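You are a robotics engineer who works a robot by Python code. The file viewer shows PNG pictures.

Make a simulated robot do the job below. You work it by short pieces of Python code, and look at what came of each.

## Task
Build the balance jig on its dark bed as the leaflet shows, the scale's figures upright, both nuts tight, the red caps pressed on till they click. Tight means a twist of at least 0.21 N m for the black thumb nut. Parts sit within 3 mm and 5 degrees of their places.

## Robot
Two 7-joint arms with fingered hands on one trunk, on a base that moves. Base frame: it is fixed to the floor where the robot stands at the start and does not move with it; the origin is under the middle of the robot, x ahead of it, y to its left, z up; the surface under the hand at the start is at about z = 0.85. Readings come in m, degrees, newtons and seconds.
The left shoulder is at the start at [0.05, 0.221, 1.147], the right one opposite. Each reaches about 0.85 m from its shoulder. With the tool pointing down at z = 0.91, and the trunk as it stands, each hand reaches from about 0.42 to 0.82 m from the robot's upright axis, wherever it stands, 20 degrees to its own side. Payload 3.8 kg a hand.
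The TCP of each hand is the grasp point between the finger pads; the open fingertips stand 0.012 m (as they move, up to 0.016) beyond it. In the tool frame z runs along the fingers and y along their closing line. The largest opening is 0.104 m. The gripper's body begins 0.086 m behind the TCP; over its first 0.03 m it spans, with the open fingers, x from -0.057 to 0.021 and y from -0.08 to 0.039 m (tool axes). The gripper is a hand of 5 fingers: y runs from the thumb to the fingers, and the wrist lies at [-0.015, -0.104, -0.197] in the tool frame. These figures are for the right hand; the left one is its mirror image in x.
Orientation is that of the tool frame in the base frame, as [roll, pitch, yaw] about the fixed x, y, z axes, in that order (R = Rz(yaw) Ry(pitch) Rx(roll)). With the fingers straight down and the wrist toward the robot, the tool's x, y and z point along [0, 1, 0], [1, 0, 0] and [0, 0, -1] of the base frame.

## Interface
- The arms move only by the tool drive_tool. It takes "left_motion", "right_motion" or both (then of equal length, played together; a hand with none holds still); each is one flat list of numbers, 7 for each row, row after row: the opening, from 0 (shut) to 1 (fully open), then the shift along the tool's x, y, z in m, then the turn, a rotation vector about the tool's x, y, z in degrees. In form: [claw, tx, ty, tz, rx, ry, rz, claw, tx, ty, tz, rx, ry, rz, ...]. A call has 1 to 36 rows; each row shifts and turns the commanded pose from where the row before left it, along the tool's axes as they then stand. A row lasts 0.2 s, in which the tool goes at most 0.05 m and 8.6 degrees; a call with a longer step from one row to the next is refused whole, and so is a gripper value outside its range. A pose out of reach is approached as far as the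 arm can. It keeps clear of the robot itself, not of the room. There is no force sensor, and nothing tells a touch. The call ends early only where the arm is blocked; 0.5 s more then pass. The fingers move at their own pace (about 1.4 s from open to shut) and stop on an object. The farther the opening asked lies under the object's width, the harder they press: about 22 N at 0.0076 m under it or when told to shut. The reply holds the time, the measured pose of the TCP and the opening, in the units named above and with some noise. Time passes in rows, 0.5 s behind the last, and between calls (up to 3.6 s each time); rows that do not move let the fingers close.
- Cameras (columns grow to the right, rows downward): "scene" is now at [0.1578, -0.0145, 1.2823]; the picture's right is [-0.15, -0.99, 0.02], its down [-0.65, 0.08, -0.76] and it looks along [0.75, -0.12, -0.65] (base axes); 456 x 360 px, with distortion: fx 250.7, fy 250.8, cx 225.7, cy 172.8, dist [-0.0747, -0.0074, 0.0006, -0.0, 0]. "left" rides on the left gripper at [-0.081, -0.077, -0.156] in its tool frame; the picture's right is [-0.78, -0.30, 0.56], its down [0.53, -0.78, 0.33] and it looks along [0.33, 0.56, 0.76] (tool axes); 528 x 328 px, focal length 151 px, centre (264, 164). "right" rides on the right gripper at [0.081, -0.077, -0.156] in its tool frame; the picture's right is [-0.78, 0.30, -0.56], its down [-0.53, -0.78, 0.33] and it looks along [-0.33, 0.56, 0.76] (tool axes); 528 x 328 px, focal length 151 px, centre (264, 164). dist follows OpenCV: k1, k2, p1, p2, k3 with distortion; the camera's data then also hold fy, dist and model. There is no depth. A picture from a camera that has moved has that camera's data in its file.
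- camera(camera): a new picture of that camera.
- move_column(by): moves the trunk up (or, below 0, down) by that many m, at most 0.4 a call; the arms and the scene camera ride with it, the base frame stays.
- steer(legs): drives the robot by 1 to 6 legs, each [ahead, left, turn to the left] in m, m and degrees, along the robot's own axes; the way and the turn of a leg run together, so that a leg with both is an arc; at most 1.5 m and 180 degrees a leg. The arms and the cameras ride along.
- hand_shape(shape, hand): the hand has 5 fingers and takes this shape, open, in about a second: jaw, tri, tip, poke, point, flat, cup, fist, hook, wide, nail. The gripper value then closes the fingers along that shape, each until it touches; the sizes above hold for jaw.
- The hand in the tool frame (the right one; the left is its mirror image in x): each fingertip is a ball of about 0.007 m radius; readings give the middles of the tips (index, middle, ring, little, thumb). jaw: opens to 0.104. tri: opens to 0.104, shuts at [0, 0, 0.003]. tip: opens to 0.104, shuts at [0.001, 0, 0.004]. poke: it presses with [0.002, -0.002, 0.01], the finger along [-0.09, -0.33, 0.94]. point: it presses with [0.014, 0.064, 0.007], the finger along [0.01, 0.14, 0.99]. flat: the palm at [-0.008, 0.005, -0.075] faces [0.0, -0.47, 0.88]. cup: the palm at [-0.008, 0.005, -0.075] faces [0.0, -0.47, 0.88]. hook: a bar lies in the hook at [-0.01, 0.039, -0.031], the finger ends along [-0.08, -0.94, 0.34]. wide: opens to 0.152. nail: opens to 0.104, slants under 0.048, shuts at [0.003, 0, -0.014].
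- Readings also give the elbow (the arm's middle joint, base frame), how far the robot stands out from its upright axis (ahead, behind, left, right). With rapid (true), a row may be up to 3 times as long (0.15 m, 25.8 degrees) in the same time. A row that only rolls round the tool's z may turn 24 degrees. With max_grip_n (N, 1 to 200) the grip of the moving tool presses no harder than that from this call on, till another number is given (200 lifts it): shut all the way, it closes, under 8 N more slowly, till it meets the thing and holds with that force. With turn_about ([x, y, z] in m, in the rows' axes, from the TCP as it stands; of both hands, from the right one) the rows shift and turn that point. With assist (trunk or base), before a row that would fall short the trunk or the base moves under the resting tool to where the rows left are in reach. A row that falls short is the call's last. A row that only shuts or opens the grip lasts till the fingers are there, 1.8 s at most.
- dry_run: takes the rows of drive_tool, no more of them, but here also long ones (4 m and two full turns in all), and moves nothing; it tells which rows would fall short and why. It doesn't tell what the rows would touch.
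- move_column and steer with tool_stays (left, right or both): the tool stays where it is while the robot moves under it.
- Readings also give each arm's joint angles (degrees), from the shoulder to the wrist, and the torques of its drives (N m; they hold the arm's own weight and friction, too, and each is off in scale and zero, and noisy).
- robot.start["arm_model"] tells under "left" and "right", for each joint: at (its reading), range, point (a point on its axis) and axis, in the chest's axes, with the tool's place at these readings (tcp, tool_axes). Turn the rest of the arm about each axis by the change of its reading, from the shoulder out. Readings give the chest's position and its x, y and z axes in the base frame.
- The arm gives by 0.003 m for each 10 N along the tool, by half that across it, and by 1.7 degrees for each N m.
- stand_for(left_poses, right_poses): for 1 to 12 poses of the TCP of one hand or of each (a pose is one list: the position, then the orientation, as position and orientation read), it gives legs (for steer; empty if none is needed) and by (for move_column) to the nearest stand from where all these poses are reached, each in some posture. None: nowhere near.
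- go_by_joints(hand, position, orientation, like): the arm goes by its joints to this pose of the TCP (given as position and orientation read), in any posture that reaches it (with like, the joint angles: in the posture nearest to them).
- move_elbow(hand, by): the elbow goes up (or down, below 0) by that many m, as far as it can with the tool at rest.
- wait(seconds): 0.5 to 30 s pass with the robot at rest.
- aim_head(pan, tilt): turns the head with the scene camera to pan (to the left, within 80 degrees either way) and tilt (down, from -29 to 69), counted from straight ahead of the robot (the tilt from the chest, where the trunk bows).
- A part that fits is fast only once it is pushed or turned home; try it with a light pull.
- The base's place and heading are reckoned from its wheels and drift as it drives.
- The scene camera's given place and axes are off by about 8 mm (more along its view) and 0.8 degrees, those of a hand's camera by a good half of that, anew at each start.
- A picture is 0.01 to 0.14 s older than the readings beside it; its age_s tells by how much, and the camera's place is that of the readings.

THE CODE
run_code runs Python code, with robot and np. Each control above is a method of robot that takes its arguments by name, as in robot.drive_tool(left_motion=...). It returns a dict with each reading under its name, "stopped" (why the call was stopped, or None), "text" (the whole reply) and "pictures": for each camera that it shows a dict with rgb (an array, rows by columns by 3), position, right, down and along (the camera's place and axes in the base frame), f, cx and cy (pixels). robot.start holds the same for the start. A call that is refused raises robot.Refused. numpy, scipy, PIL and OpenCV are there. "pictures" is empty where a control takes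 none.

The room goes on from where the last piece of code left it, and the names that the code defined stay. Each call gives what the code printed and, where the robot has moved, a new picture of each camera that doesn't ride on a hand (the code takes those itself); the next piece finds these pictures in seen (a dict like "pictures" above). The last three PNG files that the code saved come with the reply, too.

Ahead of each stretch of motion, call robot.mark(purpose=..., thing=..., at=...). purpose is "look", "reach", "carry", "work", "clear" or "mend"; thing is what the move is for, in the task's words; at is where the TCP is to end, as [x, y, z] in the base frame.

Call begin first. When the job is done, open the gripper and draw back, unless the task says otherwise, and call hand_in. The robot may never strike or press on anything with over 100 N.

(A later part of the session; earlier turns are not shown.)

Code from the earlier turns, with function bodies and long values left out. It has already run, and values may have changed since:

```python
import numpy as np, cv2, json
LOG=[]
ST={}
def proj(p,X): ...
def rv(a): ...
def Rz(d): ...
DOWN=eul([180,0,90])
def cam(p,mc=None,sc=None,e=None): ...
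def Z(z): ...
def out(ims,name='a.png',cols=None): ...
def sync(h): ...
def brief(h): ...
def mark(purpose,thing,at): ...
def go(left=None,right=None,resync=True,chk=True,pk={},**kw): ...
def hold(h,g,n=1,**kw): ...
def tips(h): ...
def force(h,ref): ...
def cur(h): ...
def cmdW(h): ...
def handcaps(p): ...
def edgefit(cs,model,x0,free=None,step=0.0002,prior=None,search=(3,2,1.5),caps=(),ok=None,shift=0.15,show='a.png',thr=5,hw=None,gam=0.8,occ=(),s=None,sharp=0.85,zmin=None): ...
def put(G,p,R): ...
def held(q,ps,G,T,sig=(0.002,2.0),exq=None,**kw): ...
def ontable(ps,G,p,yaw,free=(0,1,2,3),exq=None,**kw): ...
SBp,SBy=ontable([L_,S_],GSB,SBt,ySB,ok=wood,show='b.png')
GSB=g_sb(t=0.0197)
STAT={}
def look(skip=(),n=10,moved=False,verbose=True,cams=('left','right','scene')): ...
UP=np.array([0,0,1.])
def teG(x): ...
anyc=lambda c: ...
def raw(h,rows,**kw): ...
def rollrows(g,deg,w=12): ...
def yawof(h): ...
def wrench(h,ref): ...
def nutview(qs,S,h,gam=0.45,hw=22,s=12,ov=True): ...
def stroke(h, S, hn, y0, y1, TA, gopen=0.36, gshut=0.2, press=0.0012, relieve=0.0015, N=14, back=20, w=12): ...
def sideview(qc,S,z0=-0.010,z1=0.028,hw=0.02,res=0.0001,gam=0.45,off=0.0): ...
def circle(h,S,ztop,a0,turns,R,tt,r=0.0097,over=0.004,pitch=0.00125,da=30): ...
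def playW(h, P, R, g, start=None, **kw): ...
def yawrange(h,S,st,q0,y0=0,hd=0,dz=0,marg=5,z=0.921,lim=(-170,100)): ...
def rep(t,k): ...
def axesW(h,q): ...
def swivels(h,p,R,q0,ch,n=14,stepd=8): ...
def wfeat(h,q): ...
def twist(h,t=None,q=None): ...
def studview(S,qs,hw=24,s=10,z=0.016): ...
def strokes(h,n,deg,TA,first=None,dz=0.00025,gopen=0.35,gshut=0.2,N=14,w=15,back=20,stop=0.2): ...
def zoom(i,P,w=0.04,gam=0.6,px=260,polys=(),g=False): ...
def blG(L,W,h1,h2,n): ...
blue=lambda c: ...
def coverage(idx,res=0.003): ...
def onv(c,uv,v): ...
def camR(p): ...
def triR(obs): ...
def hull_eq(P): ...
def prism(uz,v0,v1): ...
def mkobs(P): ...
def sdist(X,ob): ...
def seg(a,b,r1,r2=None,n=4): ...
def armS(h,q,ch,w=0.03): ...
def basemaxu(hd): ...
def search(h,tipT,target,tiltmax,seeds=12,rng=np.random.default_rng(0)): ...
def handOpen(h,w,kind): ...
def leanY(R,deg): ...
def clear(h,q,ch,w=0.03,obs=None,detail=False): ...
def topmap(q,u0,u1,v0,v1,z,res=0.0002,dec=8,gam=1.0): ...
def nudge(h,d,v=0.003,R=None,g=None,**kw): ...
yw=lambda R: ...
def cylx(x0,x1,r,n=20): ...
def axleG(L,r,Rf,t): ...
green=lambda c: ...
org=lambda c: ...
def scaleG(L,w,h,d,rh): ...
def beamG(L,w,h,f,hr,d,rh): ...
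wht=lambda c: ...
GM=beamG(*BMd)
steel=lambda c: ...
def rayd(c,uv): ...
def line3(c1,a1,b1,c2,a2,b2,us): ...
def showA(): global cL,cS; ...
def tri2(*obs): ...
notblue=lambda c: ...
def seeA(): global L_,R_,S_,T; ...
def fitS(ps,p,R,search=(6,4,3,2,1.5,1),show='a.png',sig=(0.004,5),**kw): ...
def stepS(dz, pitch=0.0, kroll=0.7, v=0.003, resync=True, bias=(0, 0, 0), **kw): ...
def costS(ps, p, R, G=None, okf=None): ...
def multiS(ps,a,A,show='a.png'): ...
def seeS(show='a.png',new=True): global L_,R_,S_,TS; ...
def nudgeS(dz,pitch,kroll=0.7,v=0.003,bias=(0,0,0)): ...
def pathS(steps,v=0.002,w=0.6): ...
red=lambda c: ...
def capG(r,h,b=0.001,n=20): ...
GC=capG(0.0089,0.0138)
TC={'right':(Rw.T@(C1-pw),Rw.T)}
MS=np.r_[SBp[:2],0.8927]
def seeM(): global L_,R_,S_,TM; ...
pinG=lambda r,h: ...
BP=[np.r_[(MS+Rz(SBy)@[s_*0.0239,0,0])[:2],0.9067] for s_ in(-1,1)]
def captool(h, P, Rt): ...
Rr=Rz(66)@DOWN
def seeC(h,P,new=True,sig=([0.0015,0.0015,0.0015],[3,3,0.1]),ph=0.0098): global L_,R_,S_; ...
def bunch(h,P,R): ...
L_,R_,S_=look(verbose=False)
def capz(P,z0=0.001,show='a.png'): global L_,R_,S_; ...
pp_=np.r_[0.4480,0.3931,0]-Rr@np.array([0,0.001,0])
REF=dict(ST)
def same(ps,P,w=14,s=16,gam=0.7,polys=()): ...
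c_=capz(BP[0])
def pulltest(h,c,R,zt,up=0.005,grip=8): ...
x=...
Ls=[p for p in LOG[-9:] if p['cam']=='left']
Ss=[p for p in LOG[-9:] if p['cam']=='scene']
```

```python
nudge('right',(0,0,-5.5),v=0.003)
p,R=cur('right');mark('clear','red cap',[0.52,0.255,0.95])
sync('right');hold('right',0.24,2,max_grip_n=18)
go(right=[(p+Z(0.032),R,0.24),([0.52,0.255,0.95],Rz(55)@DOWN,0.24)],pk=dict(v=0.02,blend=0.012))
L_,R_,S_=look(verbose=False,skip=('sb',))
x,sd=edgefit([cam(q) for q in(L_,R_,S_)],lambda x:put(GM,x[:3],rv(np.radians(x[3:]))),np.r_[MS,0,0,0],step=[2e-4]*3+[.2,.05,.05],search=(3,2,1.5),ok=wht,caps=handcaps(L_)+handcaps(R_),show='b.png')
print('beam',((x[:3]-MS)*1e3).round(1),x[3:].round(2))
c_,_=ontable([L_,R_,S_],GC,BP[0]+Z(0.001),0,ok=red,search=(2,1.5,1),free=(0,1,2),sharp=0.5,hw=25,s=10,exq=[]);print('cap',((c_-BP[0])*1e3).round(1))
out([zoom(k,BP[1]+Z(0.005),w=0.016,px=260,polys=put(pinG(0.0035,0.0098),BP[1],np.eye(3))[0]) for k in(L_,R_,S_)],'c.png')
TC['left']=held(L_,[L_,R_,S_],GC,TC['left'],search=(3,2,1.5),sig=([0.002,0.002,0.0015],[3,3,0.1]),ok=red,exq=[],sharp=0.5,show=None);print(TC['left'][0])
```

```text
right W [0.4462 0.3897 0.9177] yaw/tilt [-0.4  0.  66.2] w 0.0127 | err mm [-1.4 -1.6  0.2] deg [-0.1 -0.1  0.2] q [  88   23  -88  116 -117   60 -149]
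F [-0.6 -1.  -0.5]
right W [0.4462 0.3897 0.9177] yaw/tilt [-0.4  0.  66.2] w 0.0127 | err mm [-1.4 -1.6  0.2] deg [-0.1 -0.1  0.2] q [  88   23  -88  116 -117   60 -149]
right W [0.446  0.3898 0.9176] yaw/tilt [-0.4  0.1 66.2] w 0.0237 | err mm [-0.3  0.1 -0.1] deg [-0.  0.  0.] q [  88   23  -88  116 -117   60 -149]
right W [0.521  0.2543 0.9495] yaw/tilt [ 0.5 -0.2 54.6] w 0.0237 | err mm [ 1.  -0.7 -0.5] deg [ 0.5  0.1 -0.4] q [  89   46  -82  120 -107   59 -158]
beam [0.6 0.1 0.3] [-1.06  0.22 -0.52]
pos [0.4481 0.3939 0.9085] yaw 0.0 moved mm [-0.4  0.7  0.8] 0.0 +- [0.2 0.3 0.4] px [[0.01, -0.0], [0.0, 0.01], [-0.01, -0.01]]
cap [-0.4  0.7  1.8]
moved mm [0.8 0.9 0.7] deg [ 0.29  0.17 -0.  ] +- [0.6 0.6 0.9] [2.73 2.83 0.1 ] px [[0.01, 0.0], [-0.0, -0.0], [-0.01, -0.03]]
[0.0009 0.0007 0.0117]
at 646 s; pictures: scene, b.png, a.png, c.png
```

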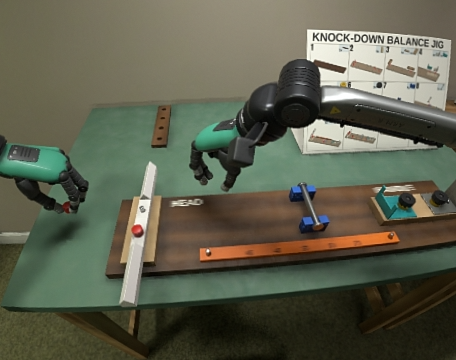

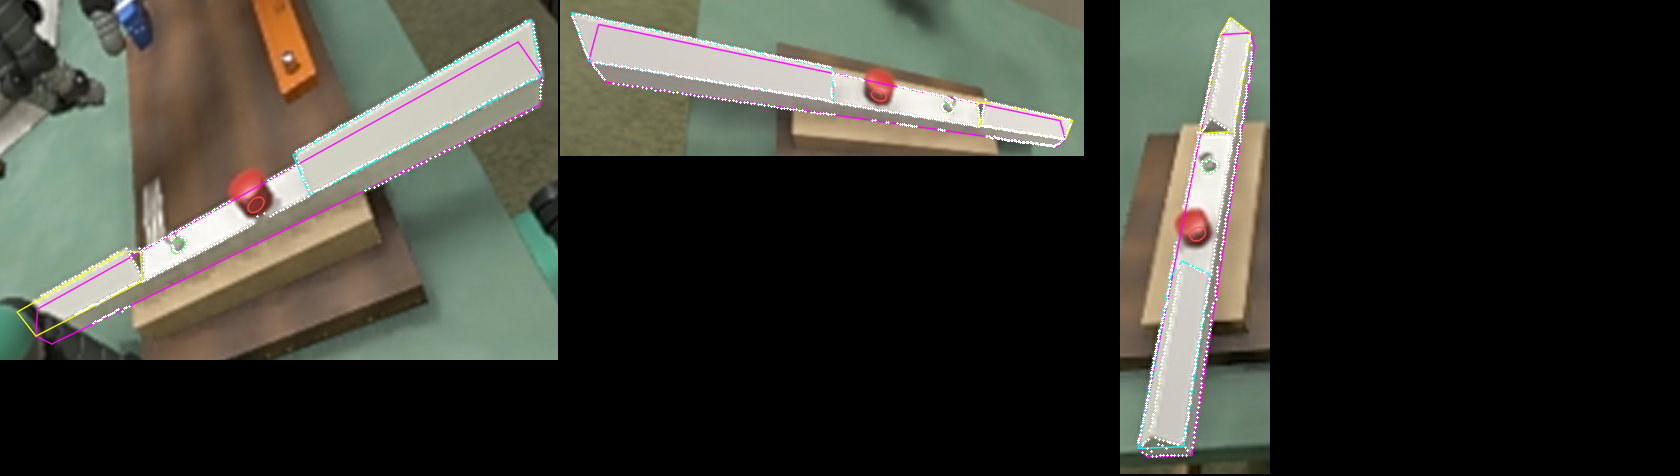

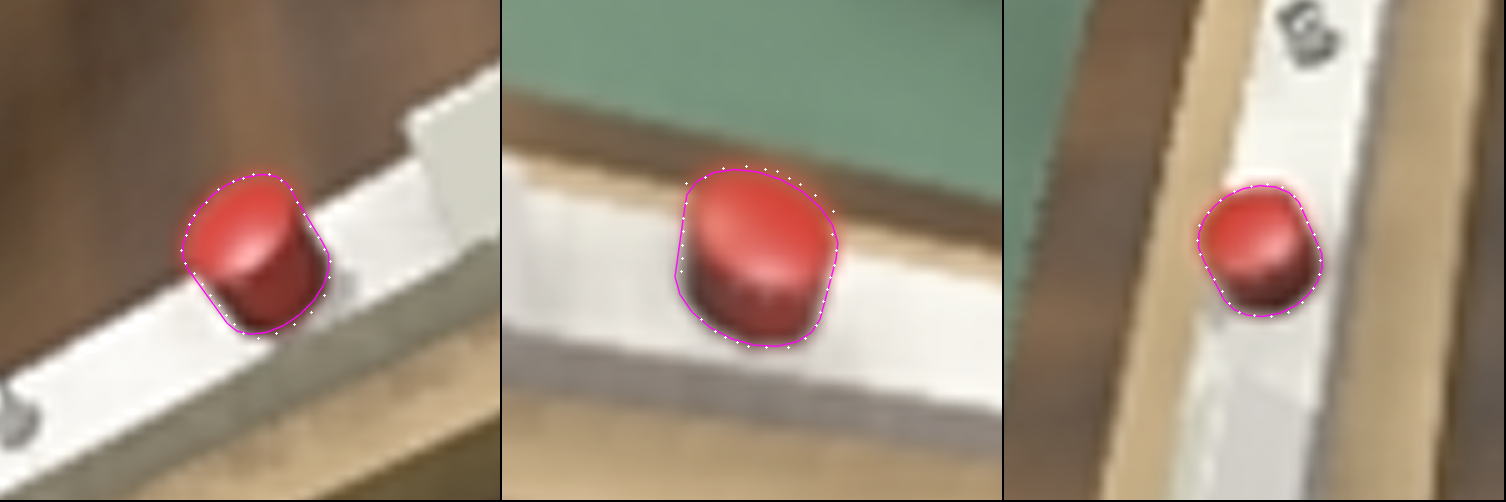

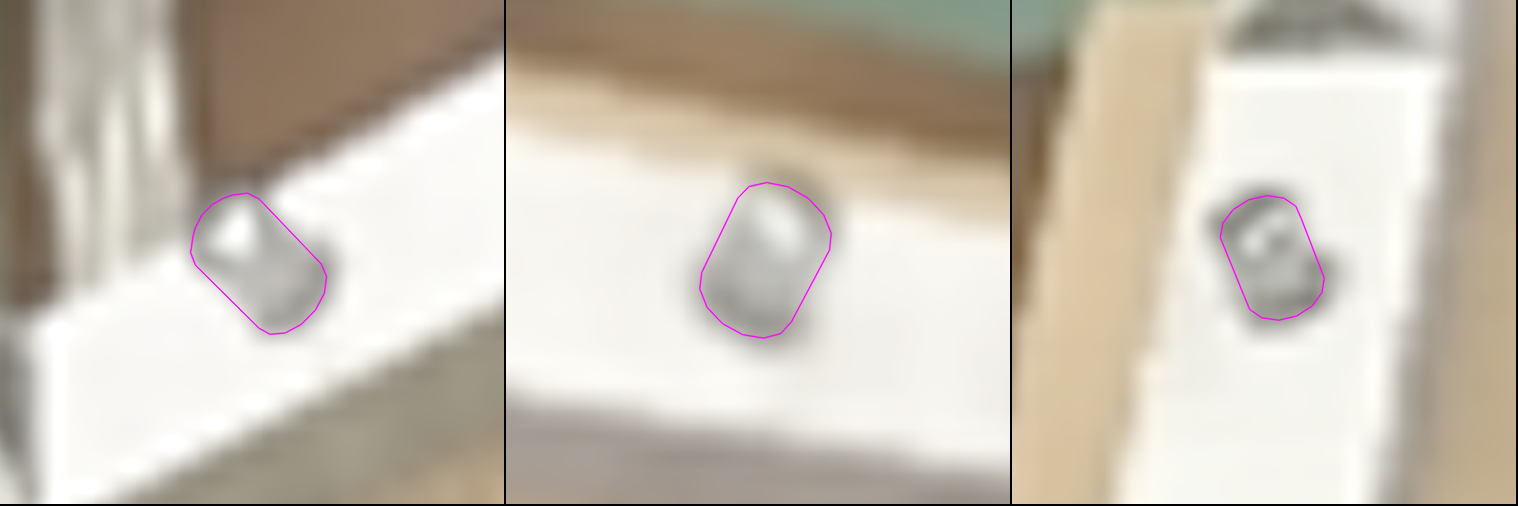

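```python
Ls=[p for p in LOG[-24:] if p['cam']=='left'];print([p['stand'] for p in Ls])
sel=[Ls[-6],Ls[-5],Ls[-4],Ls[-3],Ls[-2],Ls[-1]]
def rect(p,P,w=0.02,res=0.0001):
    # resample on the plane through P that faces the camera, z up
    c=cam(p);d=P-c['position'];d[2]=0;d/=np.linalg.norm(d);s=np.cross(d,UP);g=np.arange(-w,w,res)
    X=P+s[None,None]*g[None,:,None]+UP[None,None]*(-g)[:,None,None];uv=proj(c,X.reshape(-1,3)).reshape(len(g),len(g),2).astype(np.float32)
    return cv2.remap(p['rgb'],uv[...,0],uv[...,1],cv2.INTER_CUBIC)
ims=[rect(p,BP[0]+np.array([-0.0005,0,0.005]),w=0.026,res=0.00018) for p in sel]
for im in ims:
    for k in range(0,im.shape[0],28): im[k,::4]=(255,255,0)
out(ims,'a.png')
import matplotlib
for p in sel:
    im=rect(p,BP[0]+np.array([-0.0005,0,0.005]),w=0.03).astype(float);lin=(im/255)**2.2;n=im.shape[0]//2
    prof=lin[:,n-30:n+30].mean(1);zz=(0.005+0.03-np.arange(len(prof))*0.0001)*1e3
    G=prof[:,1];k=(zz<-3)&(zz>-16);lo=G[(zz<-2)&(zz>-6)].min();hi=G[(zz<-12)&(zz>-15)].max();i=np.where(k&(G>(lo+hi)/2))[0][0]
    print(p['stand'],'bottom edge',round(zz[i],2),round(lo,3),round(hi,3))
```

```text
[152, 153, 154, 155, 156, 157, 158, 159]
Traceback (most recent call last):
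  File "code279", line 12, in <module>
    import matplotlib
ModuleNotFoundError: No module named 'matplotlib'
at 646 s; pictures: a.png
```

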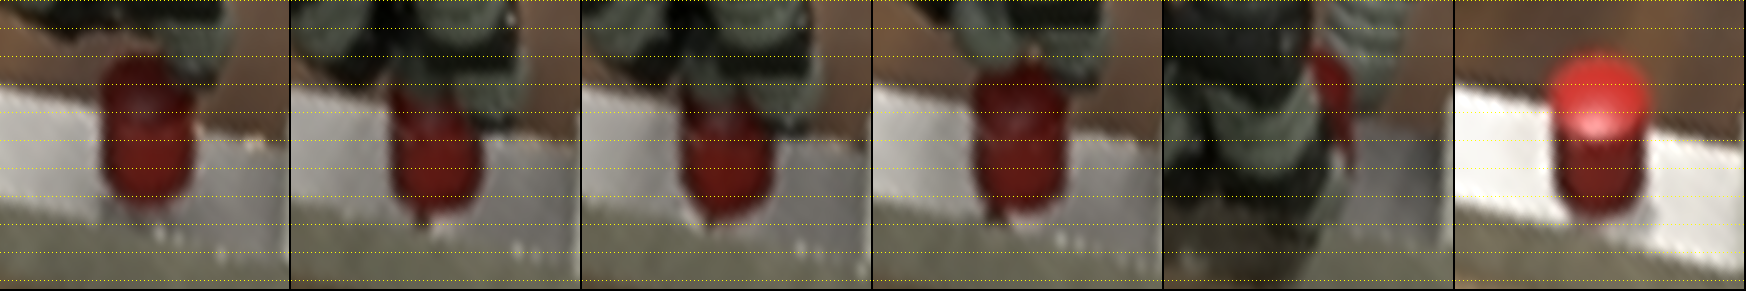

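```python
Rl=Rz(-88)@DOWN;BP[1]=BP[1]+np.array([0,0.0002,0]);pl=captool('left',BP[1],Rl)
mark('carry','red cap',pl)
go(left=[(pl+np.array([0,0.05,0.032]),Rl),(pl+Z(0.028),Rl),(pl+Z(0.0135),Rl)],pk=dict(v=0.018,blend=0.012))
a,A=seeC('left',BP[1])
```

```text
left W [0.4957 0.3939 0.9325] yaw/tilt [ -0.3  -0.2 -88.1] w 0.0114 | err mm [ 0.3 -0.7  0.6] deg [-0.3  0.1 -0.1] q [ 96  64 -93 116 113 -58 -44]
moved mm [0.2 0.5 0.2] deg [-0.01 -0.36  0.  ] +- [0.7 0.6 0.9] [2.9  2.87 0.1 ] px [[0.0, 0.0], [0.0, -0.0], [-0.01, -0.01]]
cap-seat mm [-0.2 -0.6 14.6] axis [0.3 0.1] in hand [ 1.1  0.2 11.5]
at 648 s; pictures: scene, a.png, b.png
```

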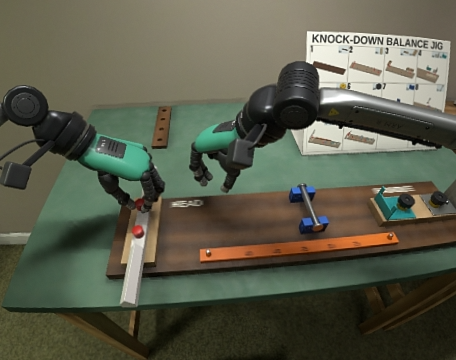

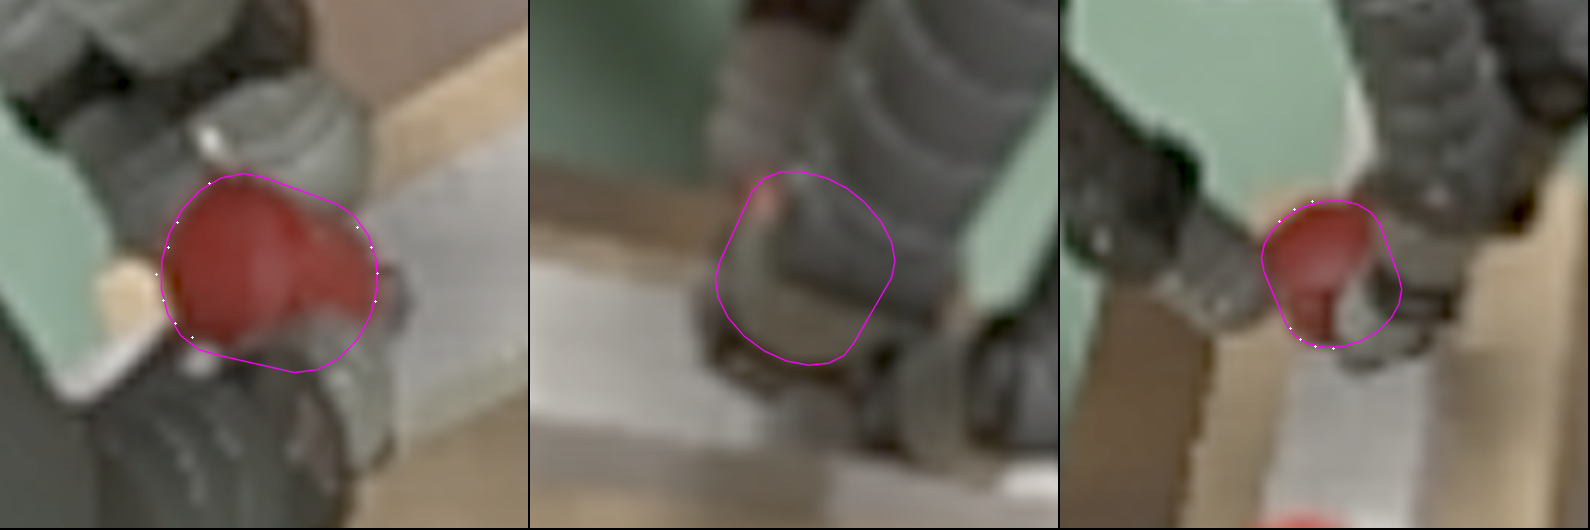

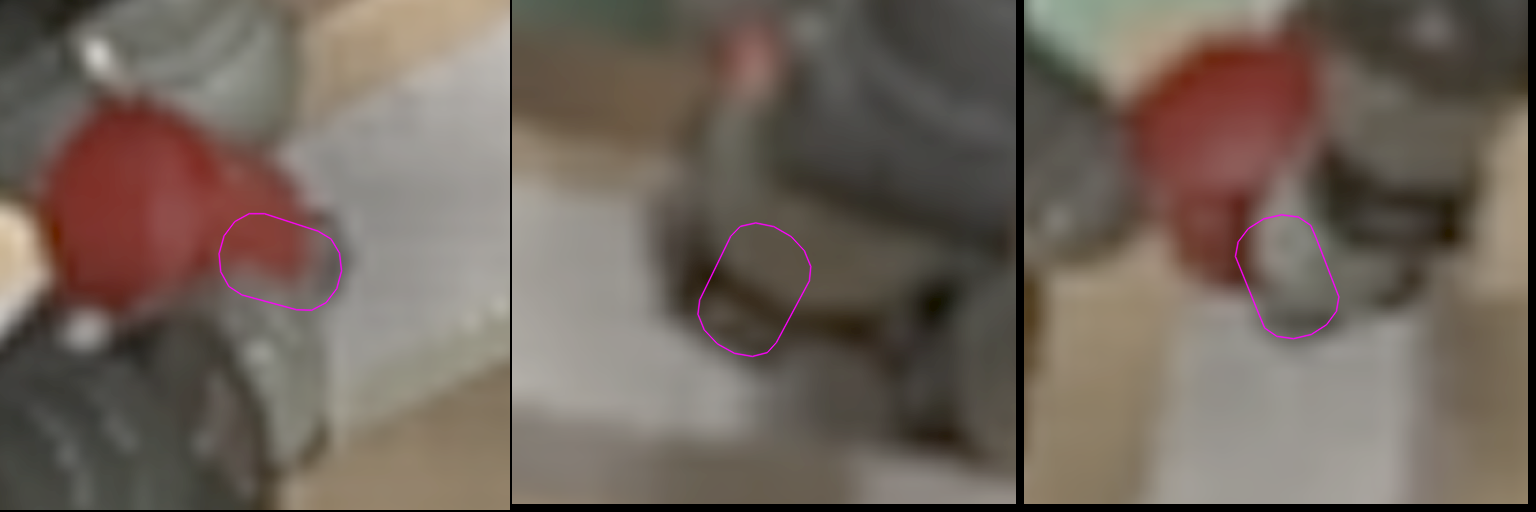

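```python
mark('work','red cap',pl)
p,R=cmdW('left');REF=dict(ST)
go(left=[(p+np.array([0.0001,0.0003,-0.003]),R),(p+np.array([0.0001,0.0003,-0.008]),R)],resync=False,chk=False,pk=dict(v=0.002,blend=0.0005));print(force('left',REF)[0].round(1))
a,A=seeC('left',BP[1])
```

```text
left W [0.4974 0.395  0.9252] yaw/tilt [ -0.3  -0.4 -88.2] w 0.0105 | err mm [2.6 0.5 1. ] deg [-0.4 -0.  -0. ] q [ 95  64 -93 116 112 -57 -45]
[0.5 0.3 0.7]
moved mm [-0.  -0.1  0.1] deg [ 0.44  0.11 -0.  ] +- [0.6 0.5 0.9] [2.74 2.75 0.1 ] px [[-0.01, 0.0], [-0.0, -0.0], [0.0, 0.01]]
cap-seat mm [0.7 0.1 7. ] axis [ 0.5 -0.3] in hand [ 1.1  0.3 11.4]
at 650 s; pictures: scene, a.png, b.png
```

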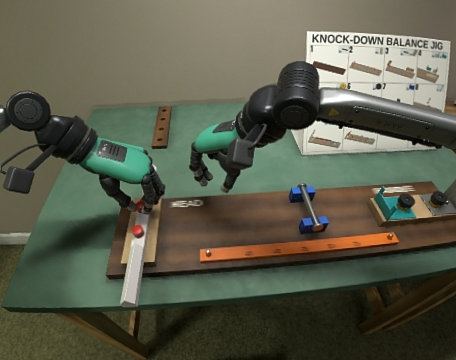

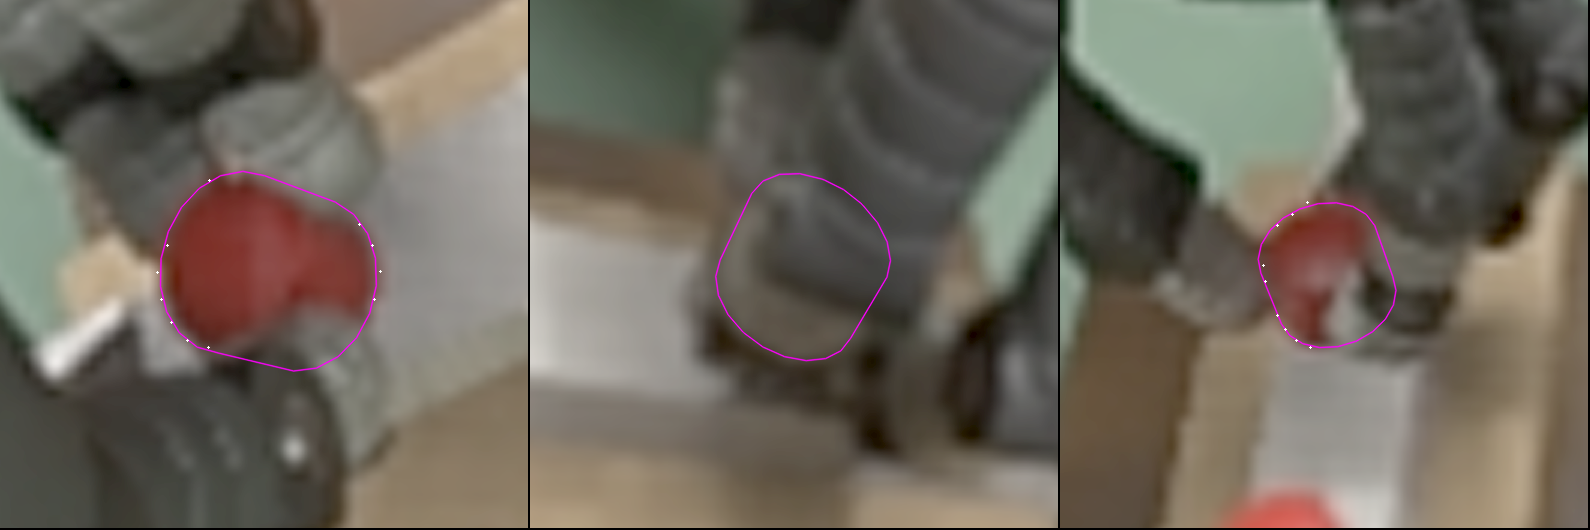

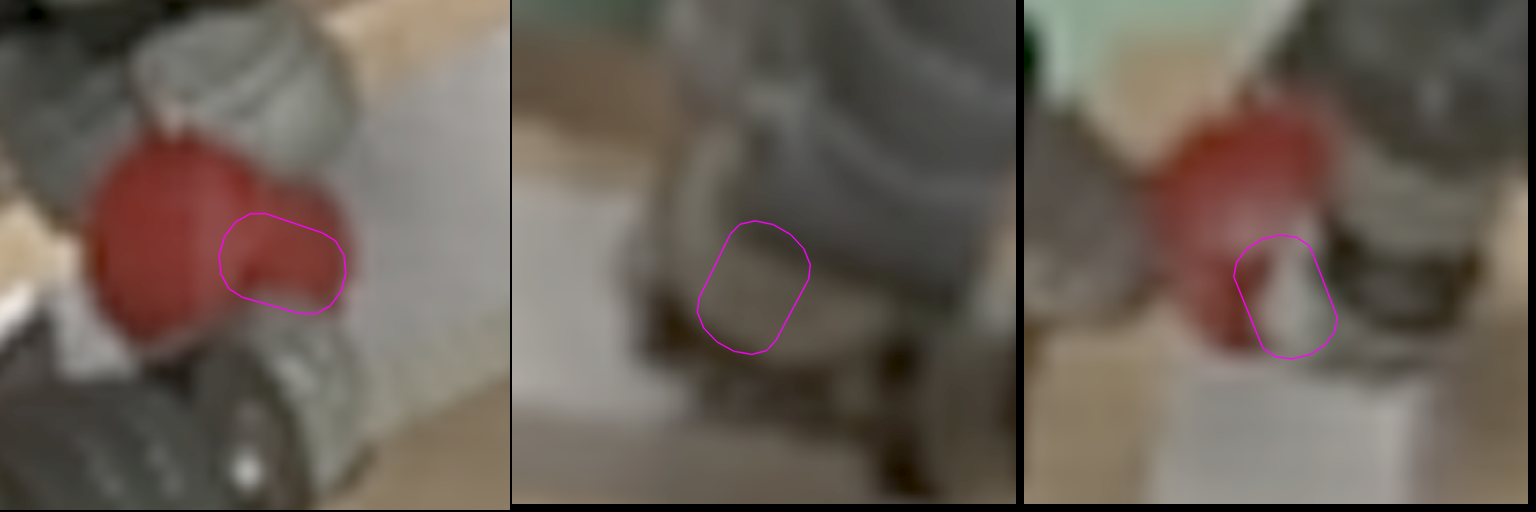

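```python
def restbunch(h,P,R,dz):
    nudge(h,(0,0,-dz),v=0.003)
    p,_=cur(h);sync(h);hold(h,0.22,2)
    pp=np.r_[P[:2],0]-R@np.array([0,0.001,0])
    go(**{h:[(np.r_[p[:2],P[2]+0.0315],R,0.22),(pp+Z(P[2]+0.031),R,0.0)]},pk=dict(v=0.008,blend=0.002),max_grip_n=25)
    hold(h,0.0,1);print(tips(h)[[0,1,4]]);c=capz(P,z0=0.0018);brief(h);return c
c_=restbunch('left',BP[1],Rl,5.5);PRE=(L_,R_,S_)
```

```text
left W [0.4936 0.3934 0.9199] yaw/tilt [ -0.4  -0.3 -88.3] w 0.0101 | err mm [ 0.3 -0.5  1.3] deg [-0.4 -0.1 -0.1] q [ 95  64 -93 116 112 -56 -45]
F [-1.3  0.6 -1.2]
left W [0.4936 0.3934 0.9199] yaw/tilt [ -0.4  -0.3 -88.3] w 0.0101 | err mm [ 0.3 -0.5  1.3] deg [-0.4 -0.1 -0.1] q [ 95  64 -93 116 112 -56 -45]
left W [0.4936 0.3939 0.9183] yaw/tilt [ -0.4  -0.3 -88.2] w 0.0231 | err mm [-0.1  0.5 -1.6] deg [0.  0.1 0. ] q [ 95  64 -93 116 112 -56 -45]
left W [0.4962 0.3954 0.9375] yaw/tilt [ -0.    0.1 -88.2] w 0.0001 | err mm [-0.1  0.5 -0.2] deg [ 0.   0.1 -0.2] q [ 96  64 -92 115 113 -59 -44]
left W [0.4961 0.3953 0.9376] yaw/tilt [ -0.    0.1 -88.2] w 0.0001 | err mm [-0.2  0.4 -0.1] deg [ 0.   0.1 -0.2] q [ 96  64 -92 115 113 -59 -44]
[[-0.0116  0.0022  0.0042]
 [ 0.0078 -0.0005  0.0006]
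 [-0.0031  0.002   0.0004]]
pos [0.4963 0.3944 0.9086] yaw 0.0 moved mm [-0.   0.4  0.1] 0.0 +- [0.4 0.4 0.8] px [[0.03, -0.02], [0.02, 0.01], [-0.02, -0.02]]
cap-seat [-0.   0.4  1.9]
left W [0.4981 0.3955 0.9376] yaw/tilt [  0.2  -0.2 -88.2] w 0.0001 | err mm [-0.2  0.4 -0.1] deg [ 0.   0.1 -0.2] q [ 96  64 -92 115 113 -59 -44]
at 655 s; pictures: scene, a.png
```

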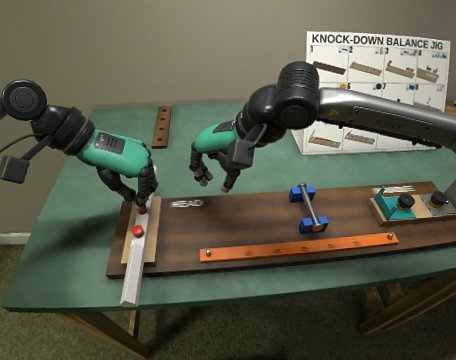

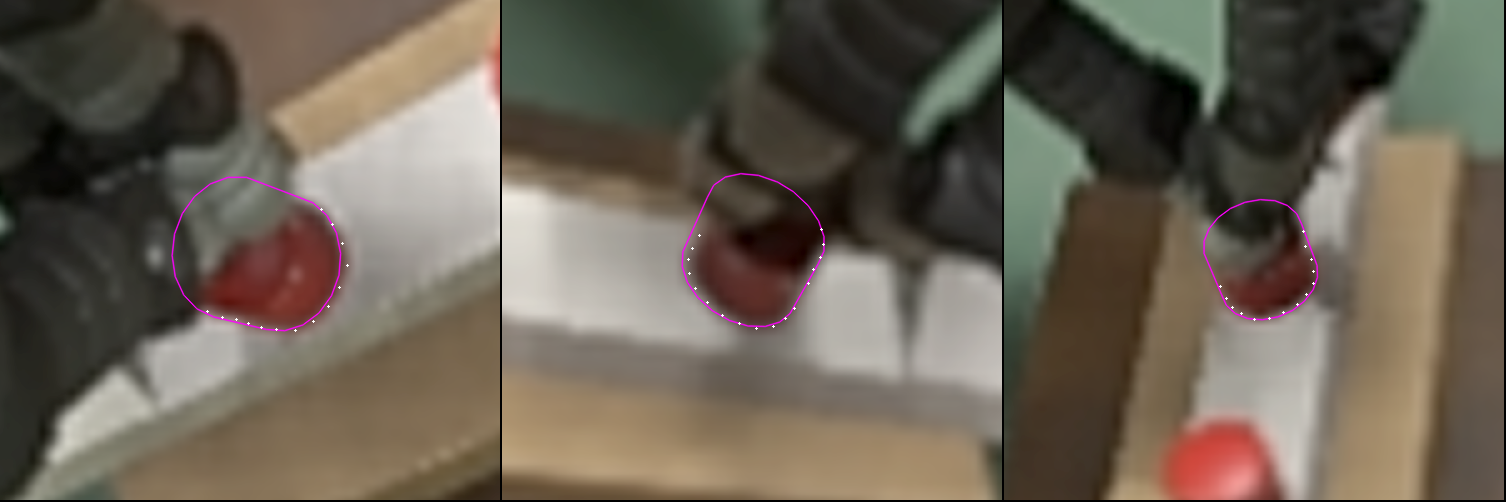

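```python
def pressit(h,P,c,over=0.0135):
    t=tips(h);m=(t[0]+t[1]+2*t[4])/4;pm,Rm=cur(h);d=np.r_[(c-(pm+Rm@m))[:2],0];print('centre',(d*1e3).round(1))
    p,R=cmdW(h);zc=P[2]+0.0248;ref=dict(ST);q=p+d
    go(**{h:[(np.r_[q[:2],zc+0.002],R),(np.r_[q[:2],zc-over],R)]},resync=False,chk=False,pk=dict(v=0.003,blend=0.001))
    print('F',force(h,ref)[0].round(1));print(tips(h)[[0,1,4]]);capz(P,show=None)
    go(**{h:[(np.r_[q[:2],P[2]+0.031],R)]},resync=False,chk=False,pk=dict(v=0.008))
    return capz(P)
c_=pressit('left',BP[1],c_)
def cmp(pre,post,P):
    ims=[]
    for a,b in zip(pre,post):
        for p in(a,b):
            im=rect(p,P+Z(0.003),w=0.022,res=0.00015);im=(255*(im/255.)**0.7).astype(np.uint8)
            for k in range(0,im.shape[0],20): im[k,::5]=(255,255,0)
            ims.append(im)
    out(ims,'b.png')
cmp(PRE,(L_,R_,S_),BP[1])
```

```text
centre [0.7 0.4 0. ]
left W [0.4992 0.395  0.9309] yaw/tilt [  0.1  -0.6 -88.1] w 0.0001 | err mm [ 0.3 -0.4 12.9] deg [-0.3 -0.2 -0.1] q [ 95  63 -92 115 112 -58 -44]
F [  1.7  -4.1 -26.2]
[[-0.0123  0.0036  0.0045]
 [ 0.0078 -0.0005  0.0006]
 [-0.0029  0.0027 -0.0008]]
pos [0.4963 0.3939 0.9074] yaw 0.0 moved mm [-0.   0.  -0.3] 0.0 +- [0.4 0.3 0.7] px [[0.03, -0.0], [0.01, -0.0], [0.01, -0.02]]
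cap-seat [-0.   0.   0.7]
left W [0.4995 0.3949 0.9393] yaw/tilt [  0.1  -0.1 -88.3] w 0.0001 | err mm [ 0.6 -0.6  1.6] deg [ 0.   0.2 -0.3] q [ 99  64 -94 115 114 -58 -44]
pos [0.4968 0.3942 0.9073] yaw 0.0 moved mm [ 0.5  0.2 -0.4] 0.0 +- [0.4 0.3 0.6] px [[0.03, -0.01], [0.03, -0.0], [-0.01, -0.01]]
cap-seat [0.5 0.2 0.6]
at 659 s; pictures: scene, a.png, b.png
```

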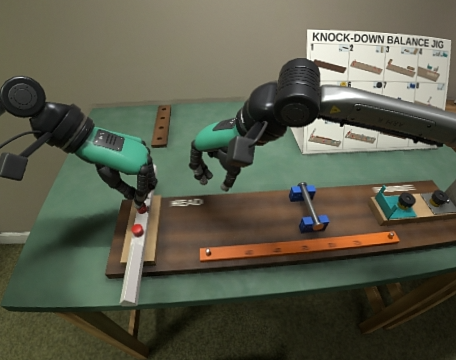

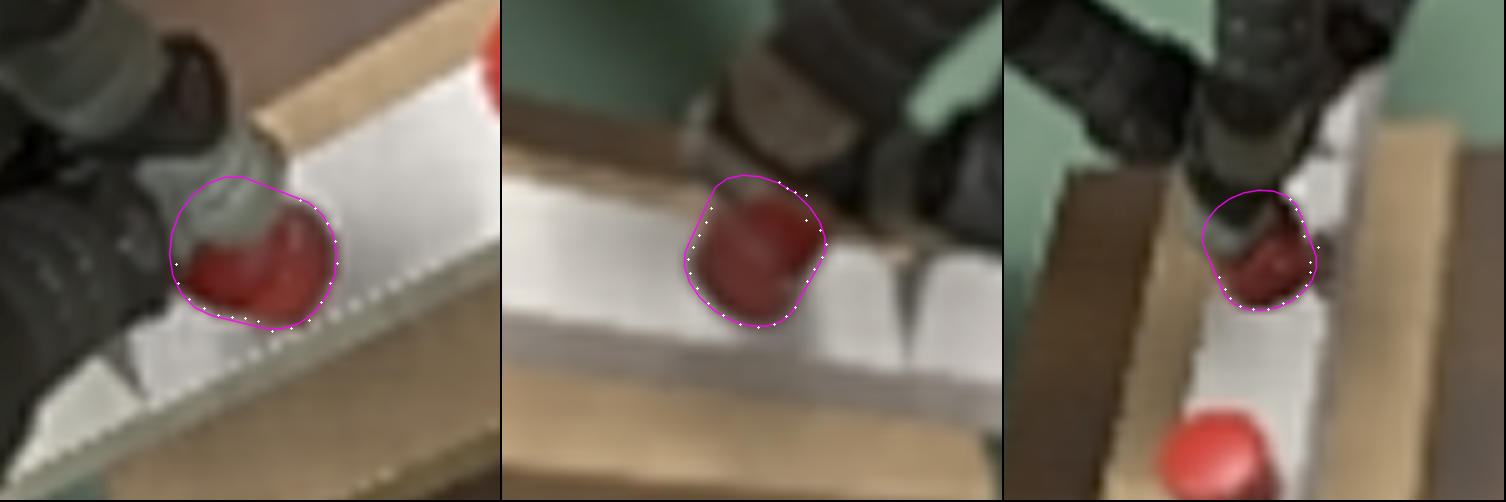

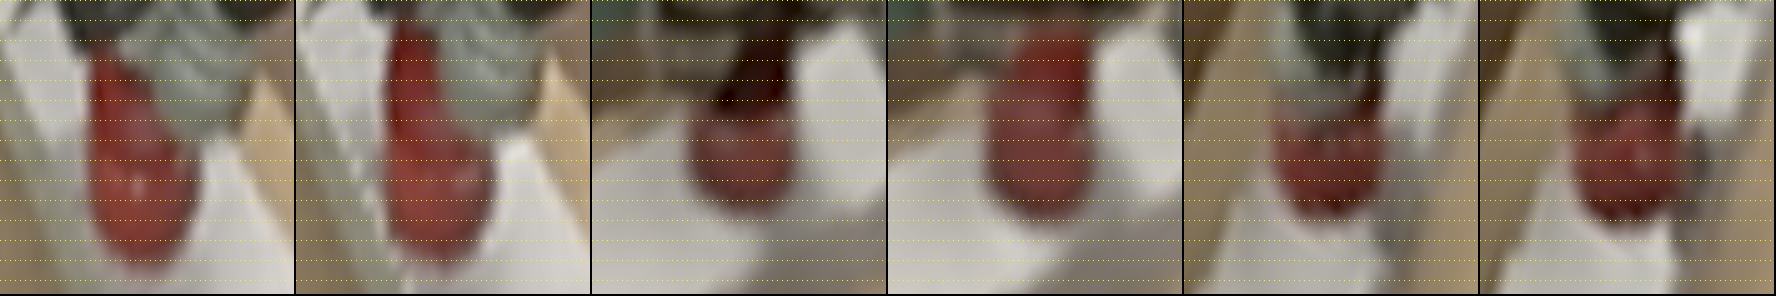

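```python
def beamfit(show='b.png'):
    x,sd=edgefit([cam(q) for q in(L_,R_,S_)],lambda x:put(GM,x[:3],rv(np.radians(x[3:]))),np.r_[MS+Z(0.001),0,0,0],step=[2e-4]*3+[.2,.05,.05],search=(4,3,2,1.5),ok=wht,caps=handcaps(L_)+handcaps(R_),show=show)
    print('beam',((x[:3]-MS)*1e3).round(1),x[3:].round(2));return x
beamfit(None);PRE=(L_,R_,S_)
pulltest('left',c_,Rl,0.9183,up=0.004)
c2=capz(BP[1],z0=0.002);beamfit(None)
out(same([PRE[1],R_],MS,w=70,s=4)+same([PRE[2],S_],MS,w=55,s=5),'b.png',cols=2)
```

```text
beam [ 0.9 -0.1 -0.1] [-1.    0.19 -0.24]
left W [0.4999 0.3954 0.9386] yaw/tilt [  0.1   0.  -88.2] w 0.0253 | err mm [ 0.3 -0.  -0.5] deg [ 0.  0. -0.] q [ 99  64 -94 115 114 -58 -44]
left W [0.494  0.394  0.9169] yaw/tilt [ -0.    0.2 -87.7] w 0.0253 | err mm [-2.7 -1.  -1.4] deg [0.1 0.1 0.3] q [ 96  64 -95 116 112 -56 -44]
left W [0.4942 0.3936 0.9171] yaw/tilt [ -0.1   0.1 -87.6] w 0.0127 | err mm [-2.5 -1.4 -1.2] deg [0.  0.1 0.4] q [ 96  64 -95 116 112 -56 -44]
[[-0.0084  0.0117  0.0042]
 [ 0.0082  0.0127  0.0047]
 [ 0.0004 -0.0134  0.0021]]
left W [0.4962 0.3949 0.9219] yaw/tilt [  0.1   0.  -87.6] w 0.0125 | err mm [-0.5 -0.  -0.4] deg [ 0.1 -0.1  0.4] q [ 97  64 -94 116 112 -56 -44]
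F [ 1.  -0.3  2.5] hand rose 4.8
[[-0.009   0.0109  0.0038]
 [ 0.0082  0.0127  0.0047]
 [ 0.0004 -0.0134  0.0021]]
pos [0.4968 0.3943 0.91  ] yaw 0.0 moved mm [0.5 0.3 1.3] 0.0 +- [0.6 0.5 1. ] px [[0.03, -0.0], [0.0, -0.0], [0.01, -0.04]]
cap-seat [0.5 0.3 3.3]
beam [1.4 0.9 1.7] [-0.62 -1.57  0.67]
at 664 s; pictures: scene, a.png, b.png
```

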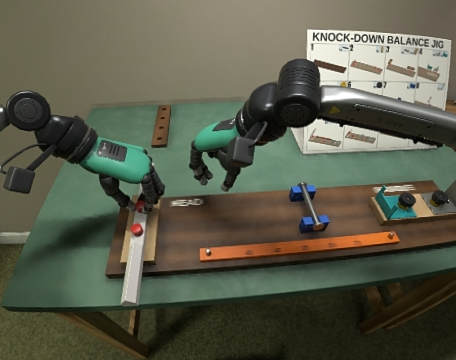

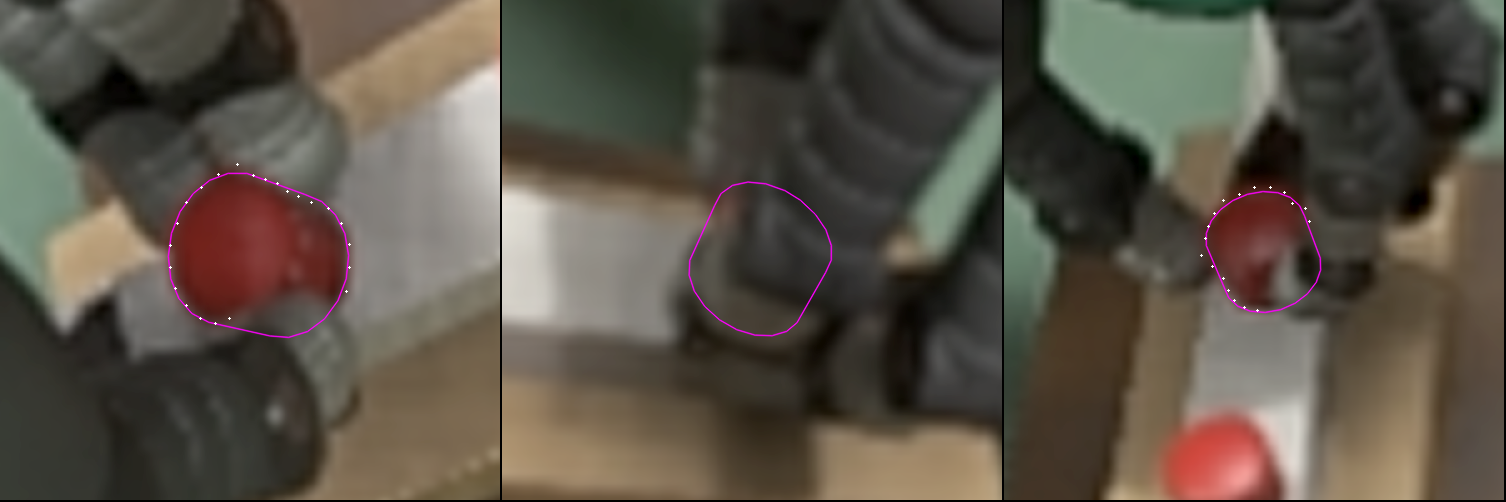

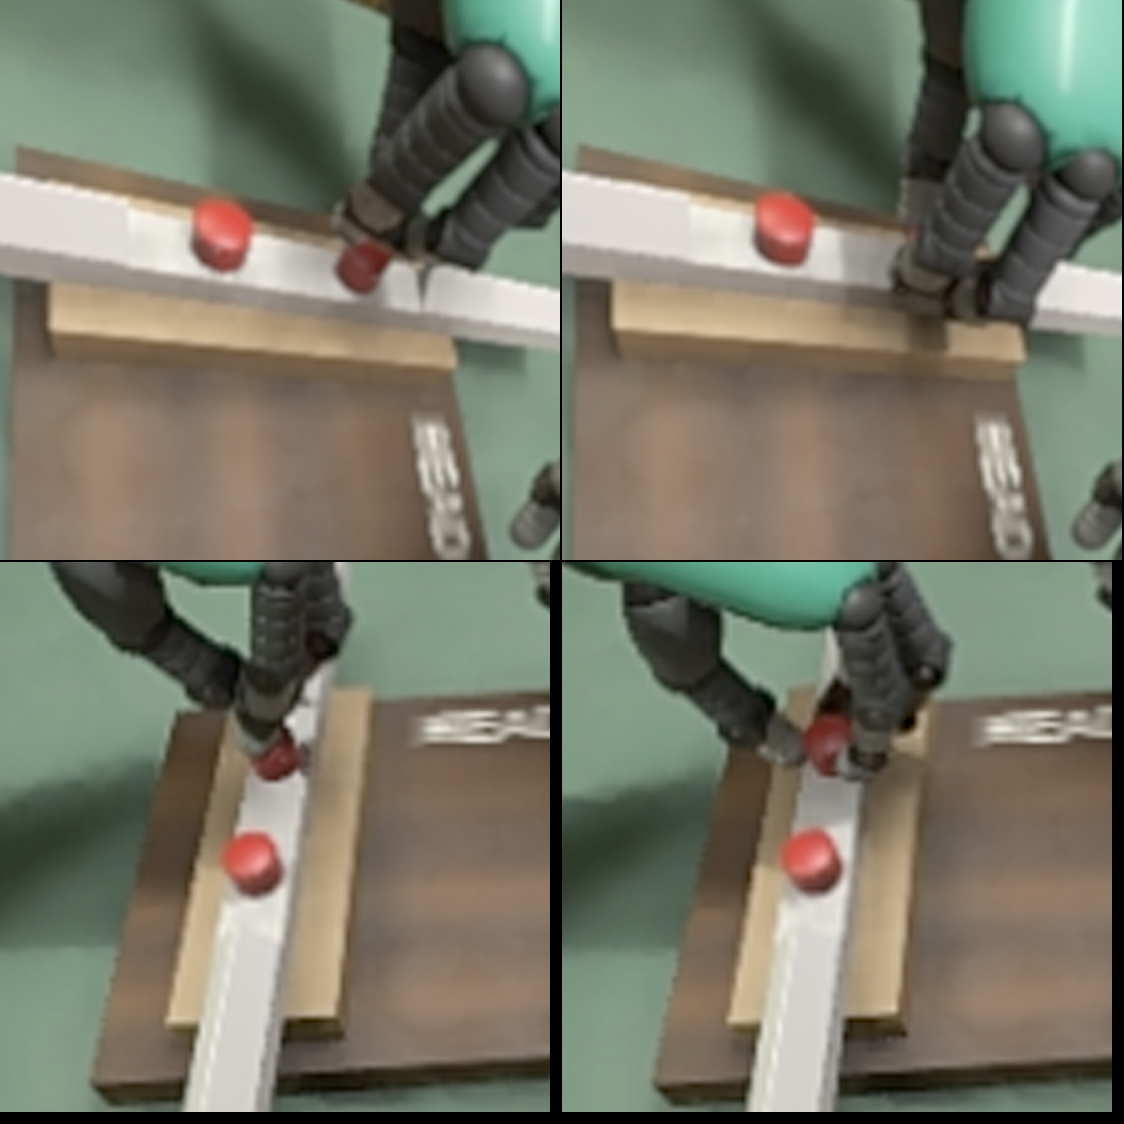

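```python
nudge('left',(0,0,-5),v=0.003)
p,R=cur('left');mark('clear','red cap',[0.53,0.45,0.985])
sync('left');hold('left',0.24,2,max_grip_n=18)
go(left=[(p+Z(0.035),R,0.24),([0.53,0.45,0.985],Rz(-75)@DOWN,0.28)],pk=dict(v=0.02,blend=0.012))
L_,R_,S_=look(verbose=False,skip=('sb',))
beamfit()
for P_ in BP:
    c_,_=ontable([L_,R_,S_],GC,P_+Z(0.001),0,ok=red,search=(2,1.5,1),free=(0,1,2),sharp=0.5,hw=25,s=10,exq=[]);print('cap',((c_-P_)*1e3).round(1))
Gs=(GSB[0][:1],[]);print(GSB[0][0])
wood=lambda c:(c[:,0]>c[:,2]*1.25)&(c[:,1]>c[:,2]*1.12)&(c[:,1]>c[:,0]*0.72)&(c[:,0]>c[:,1])
x,sd=edgefit([cam(q) for q in(L_,R_,S_)],lambda x:put(Gs,x[:3],rv(np.radians(x[3:]))),np.r_[SBp,0,0,SBy],step=[2e-4]*3+[.2,.1,.1],search=(2,1.5,1),ok=wood,caps=handcaps(L_)+handcaps(R_),occ=put(GM,MS,np.eye(3))[0],show='c.png')
print('block',((x[:3]-SBp)*1e3).round(1),x[3:].round(2),sd.round(4))
```

```text
left W [0.496  0.3953 0.917 ] yaw/tilt [  0.   -0.1 -87.6] w 0.0111 | err mm [-0.6  0.5 -0.4] deg [-0.  -0.1  0.5] q [ 96  64 -94 116 112 -56 -44]
F [ 0.  -0.9 -5.8]
left W [0.496  0.3953 0.917 ] yaw/tilt [  0.   -0.1 -87.6] w 0.0111 | err mm [-0.6  0.5 -0.4] deg [-0.  -0.1  0.5] q [ 96  64 -94 116 112 -56 -44]
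left W [0.4954 0.395  0.9173] yaw/tilt [  0.1   0.1 -87.7] w 0.0263 | err mm [-0.6 -0.2  0.3] deg [ 0.1  0.1 -0.1] q [ 96  64 -95 116 111 -56 -44]
left W [0.5311 0.4508 0.9844] yaw/tilt [ -0.1  -0.2 -75. ] w 0.0291 | err mm [ 1.1  0.8 -0.6] deg [-0.2 -0.  -0. ] q [101  70 -89 112 114 -63 -37]
beam [ 2.3  1.3 -0.2] [-1.34  0.14  0.48]
pos [0.4496 0.3947 0.908 ] yaw 0.0 moved mm [1.1 1.5 0.3] 0.0 +- [0.2 0.3 0.4] px [[0.03, 0.02], [-0.0, -0.02], [0.05, -0.03]]
cap [1.1 1.5 1.3]
pos [0.4974 0.395  0.908 ] yaw 0.0 moved mm [1.1 1.1 0.3] 0.0 +- [0.3 0.3 0.5] px [[0.03, 0.02], [0.01, -0.04], [0.07, -0.01]]
cap [1.1 1.1 1.3]
[[-0.07   -0.0285 -0.0197]
 [-0.07   -0.0285  0.    ]
 [-0.07    0.0285 -0.0197]
 [-0.07    0.0285  0.    ]
 [ 0.07   -0.0285 -0.0197]
 [ 0.07   -0.0285  0.    ]
 [ 0.07    0.0285 -0.0197]
 [ 0.07    0.0285  0.    ]]
block [1.1 1.1 0. ] [-0.19 -0.04  0.4 ] [0.0002 0.0002 0.0003 0.2979 0.1906 0.1108]
at 668 s; pictures: scene, b.png, a.png, c.png
```

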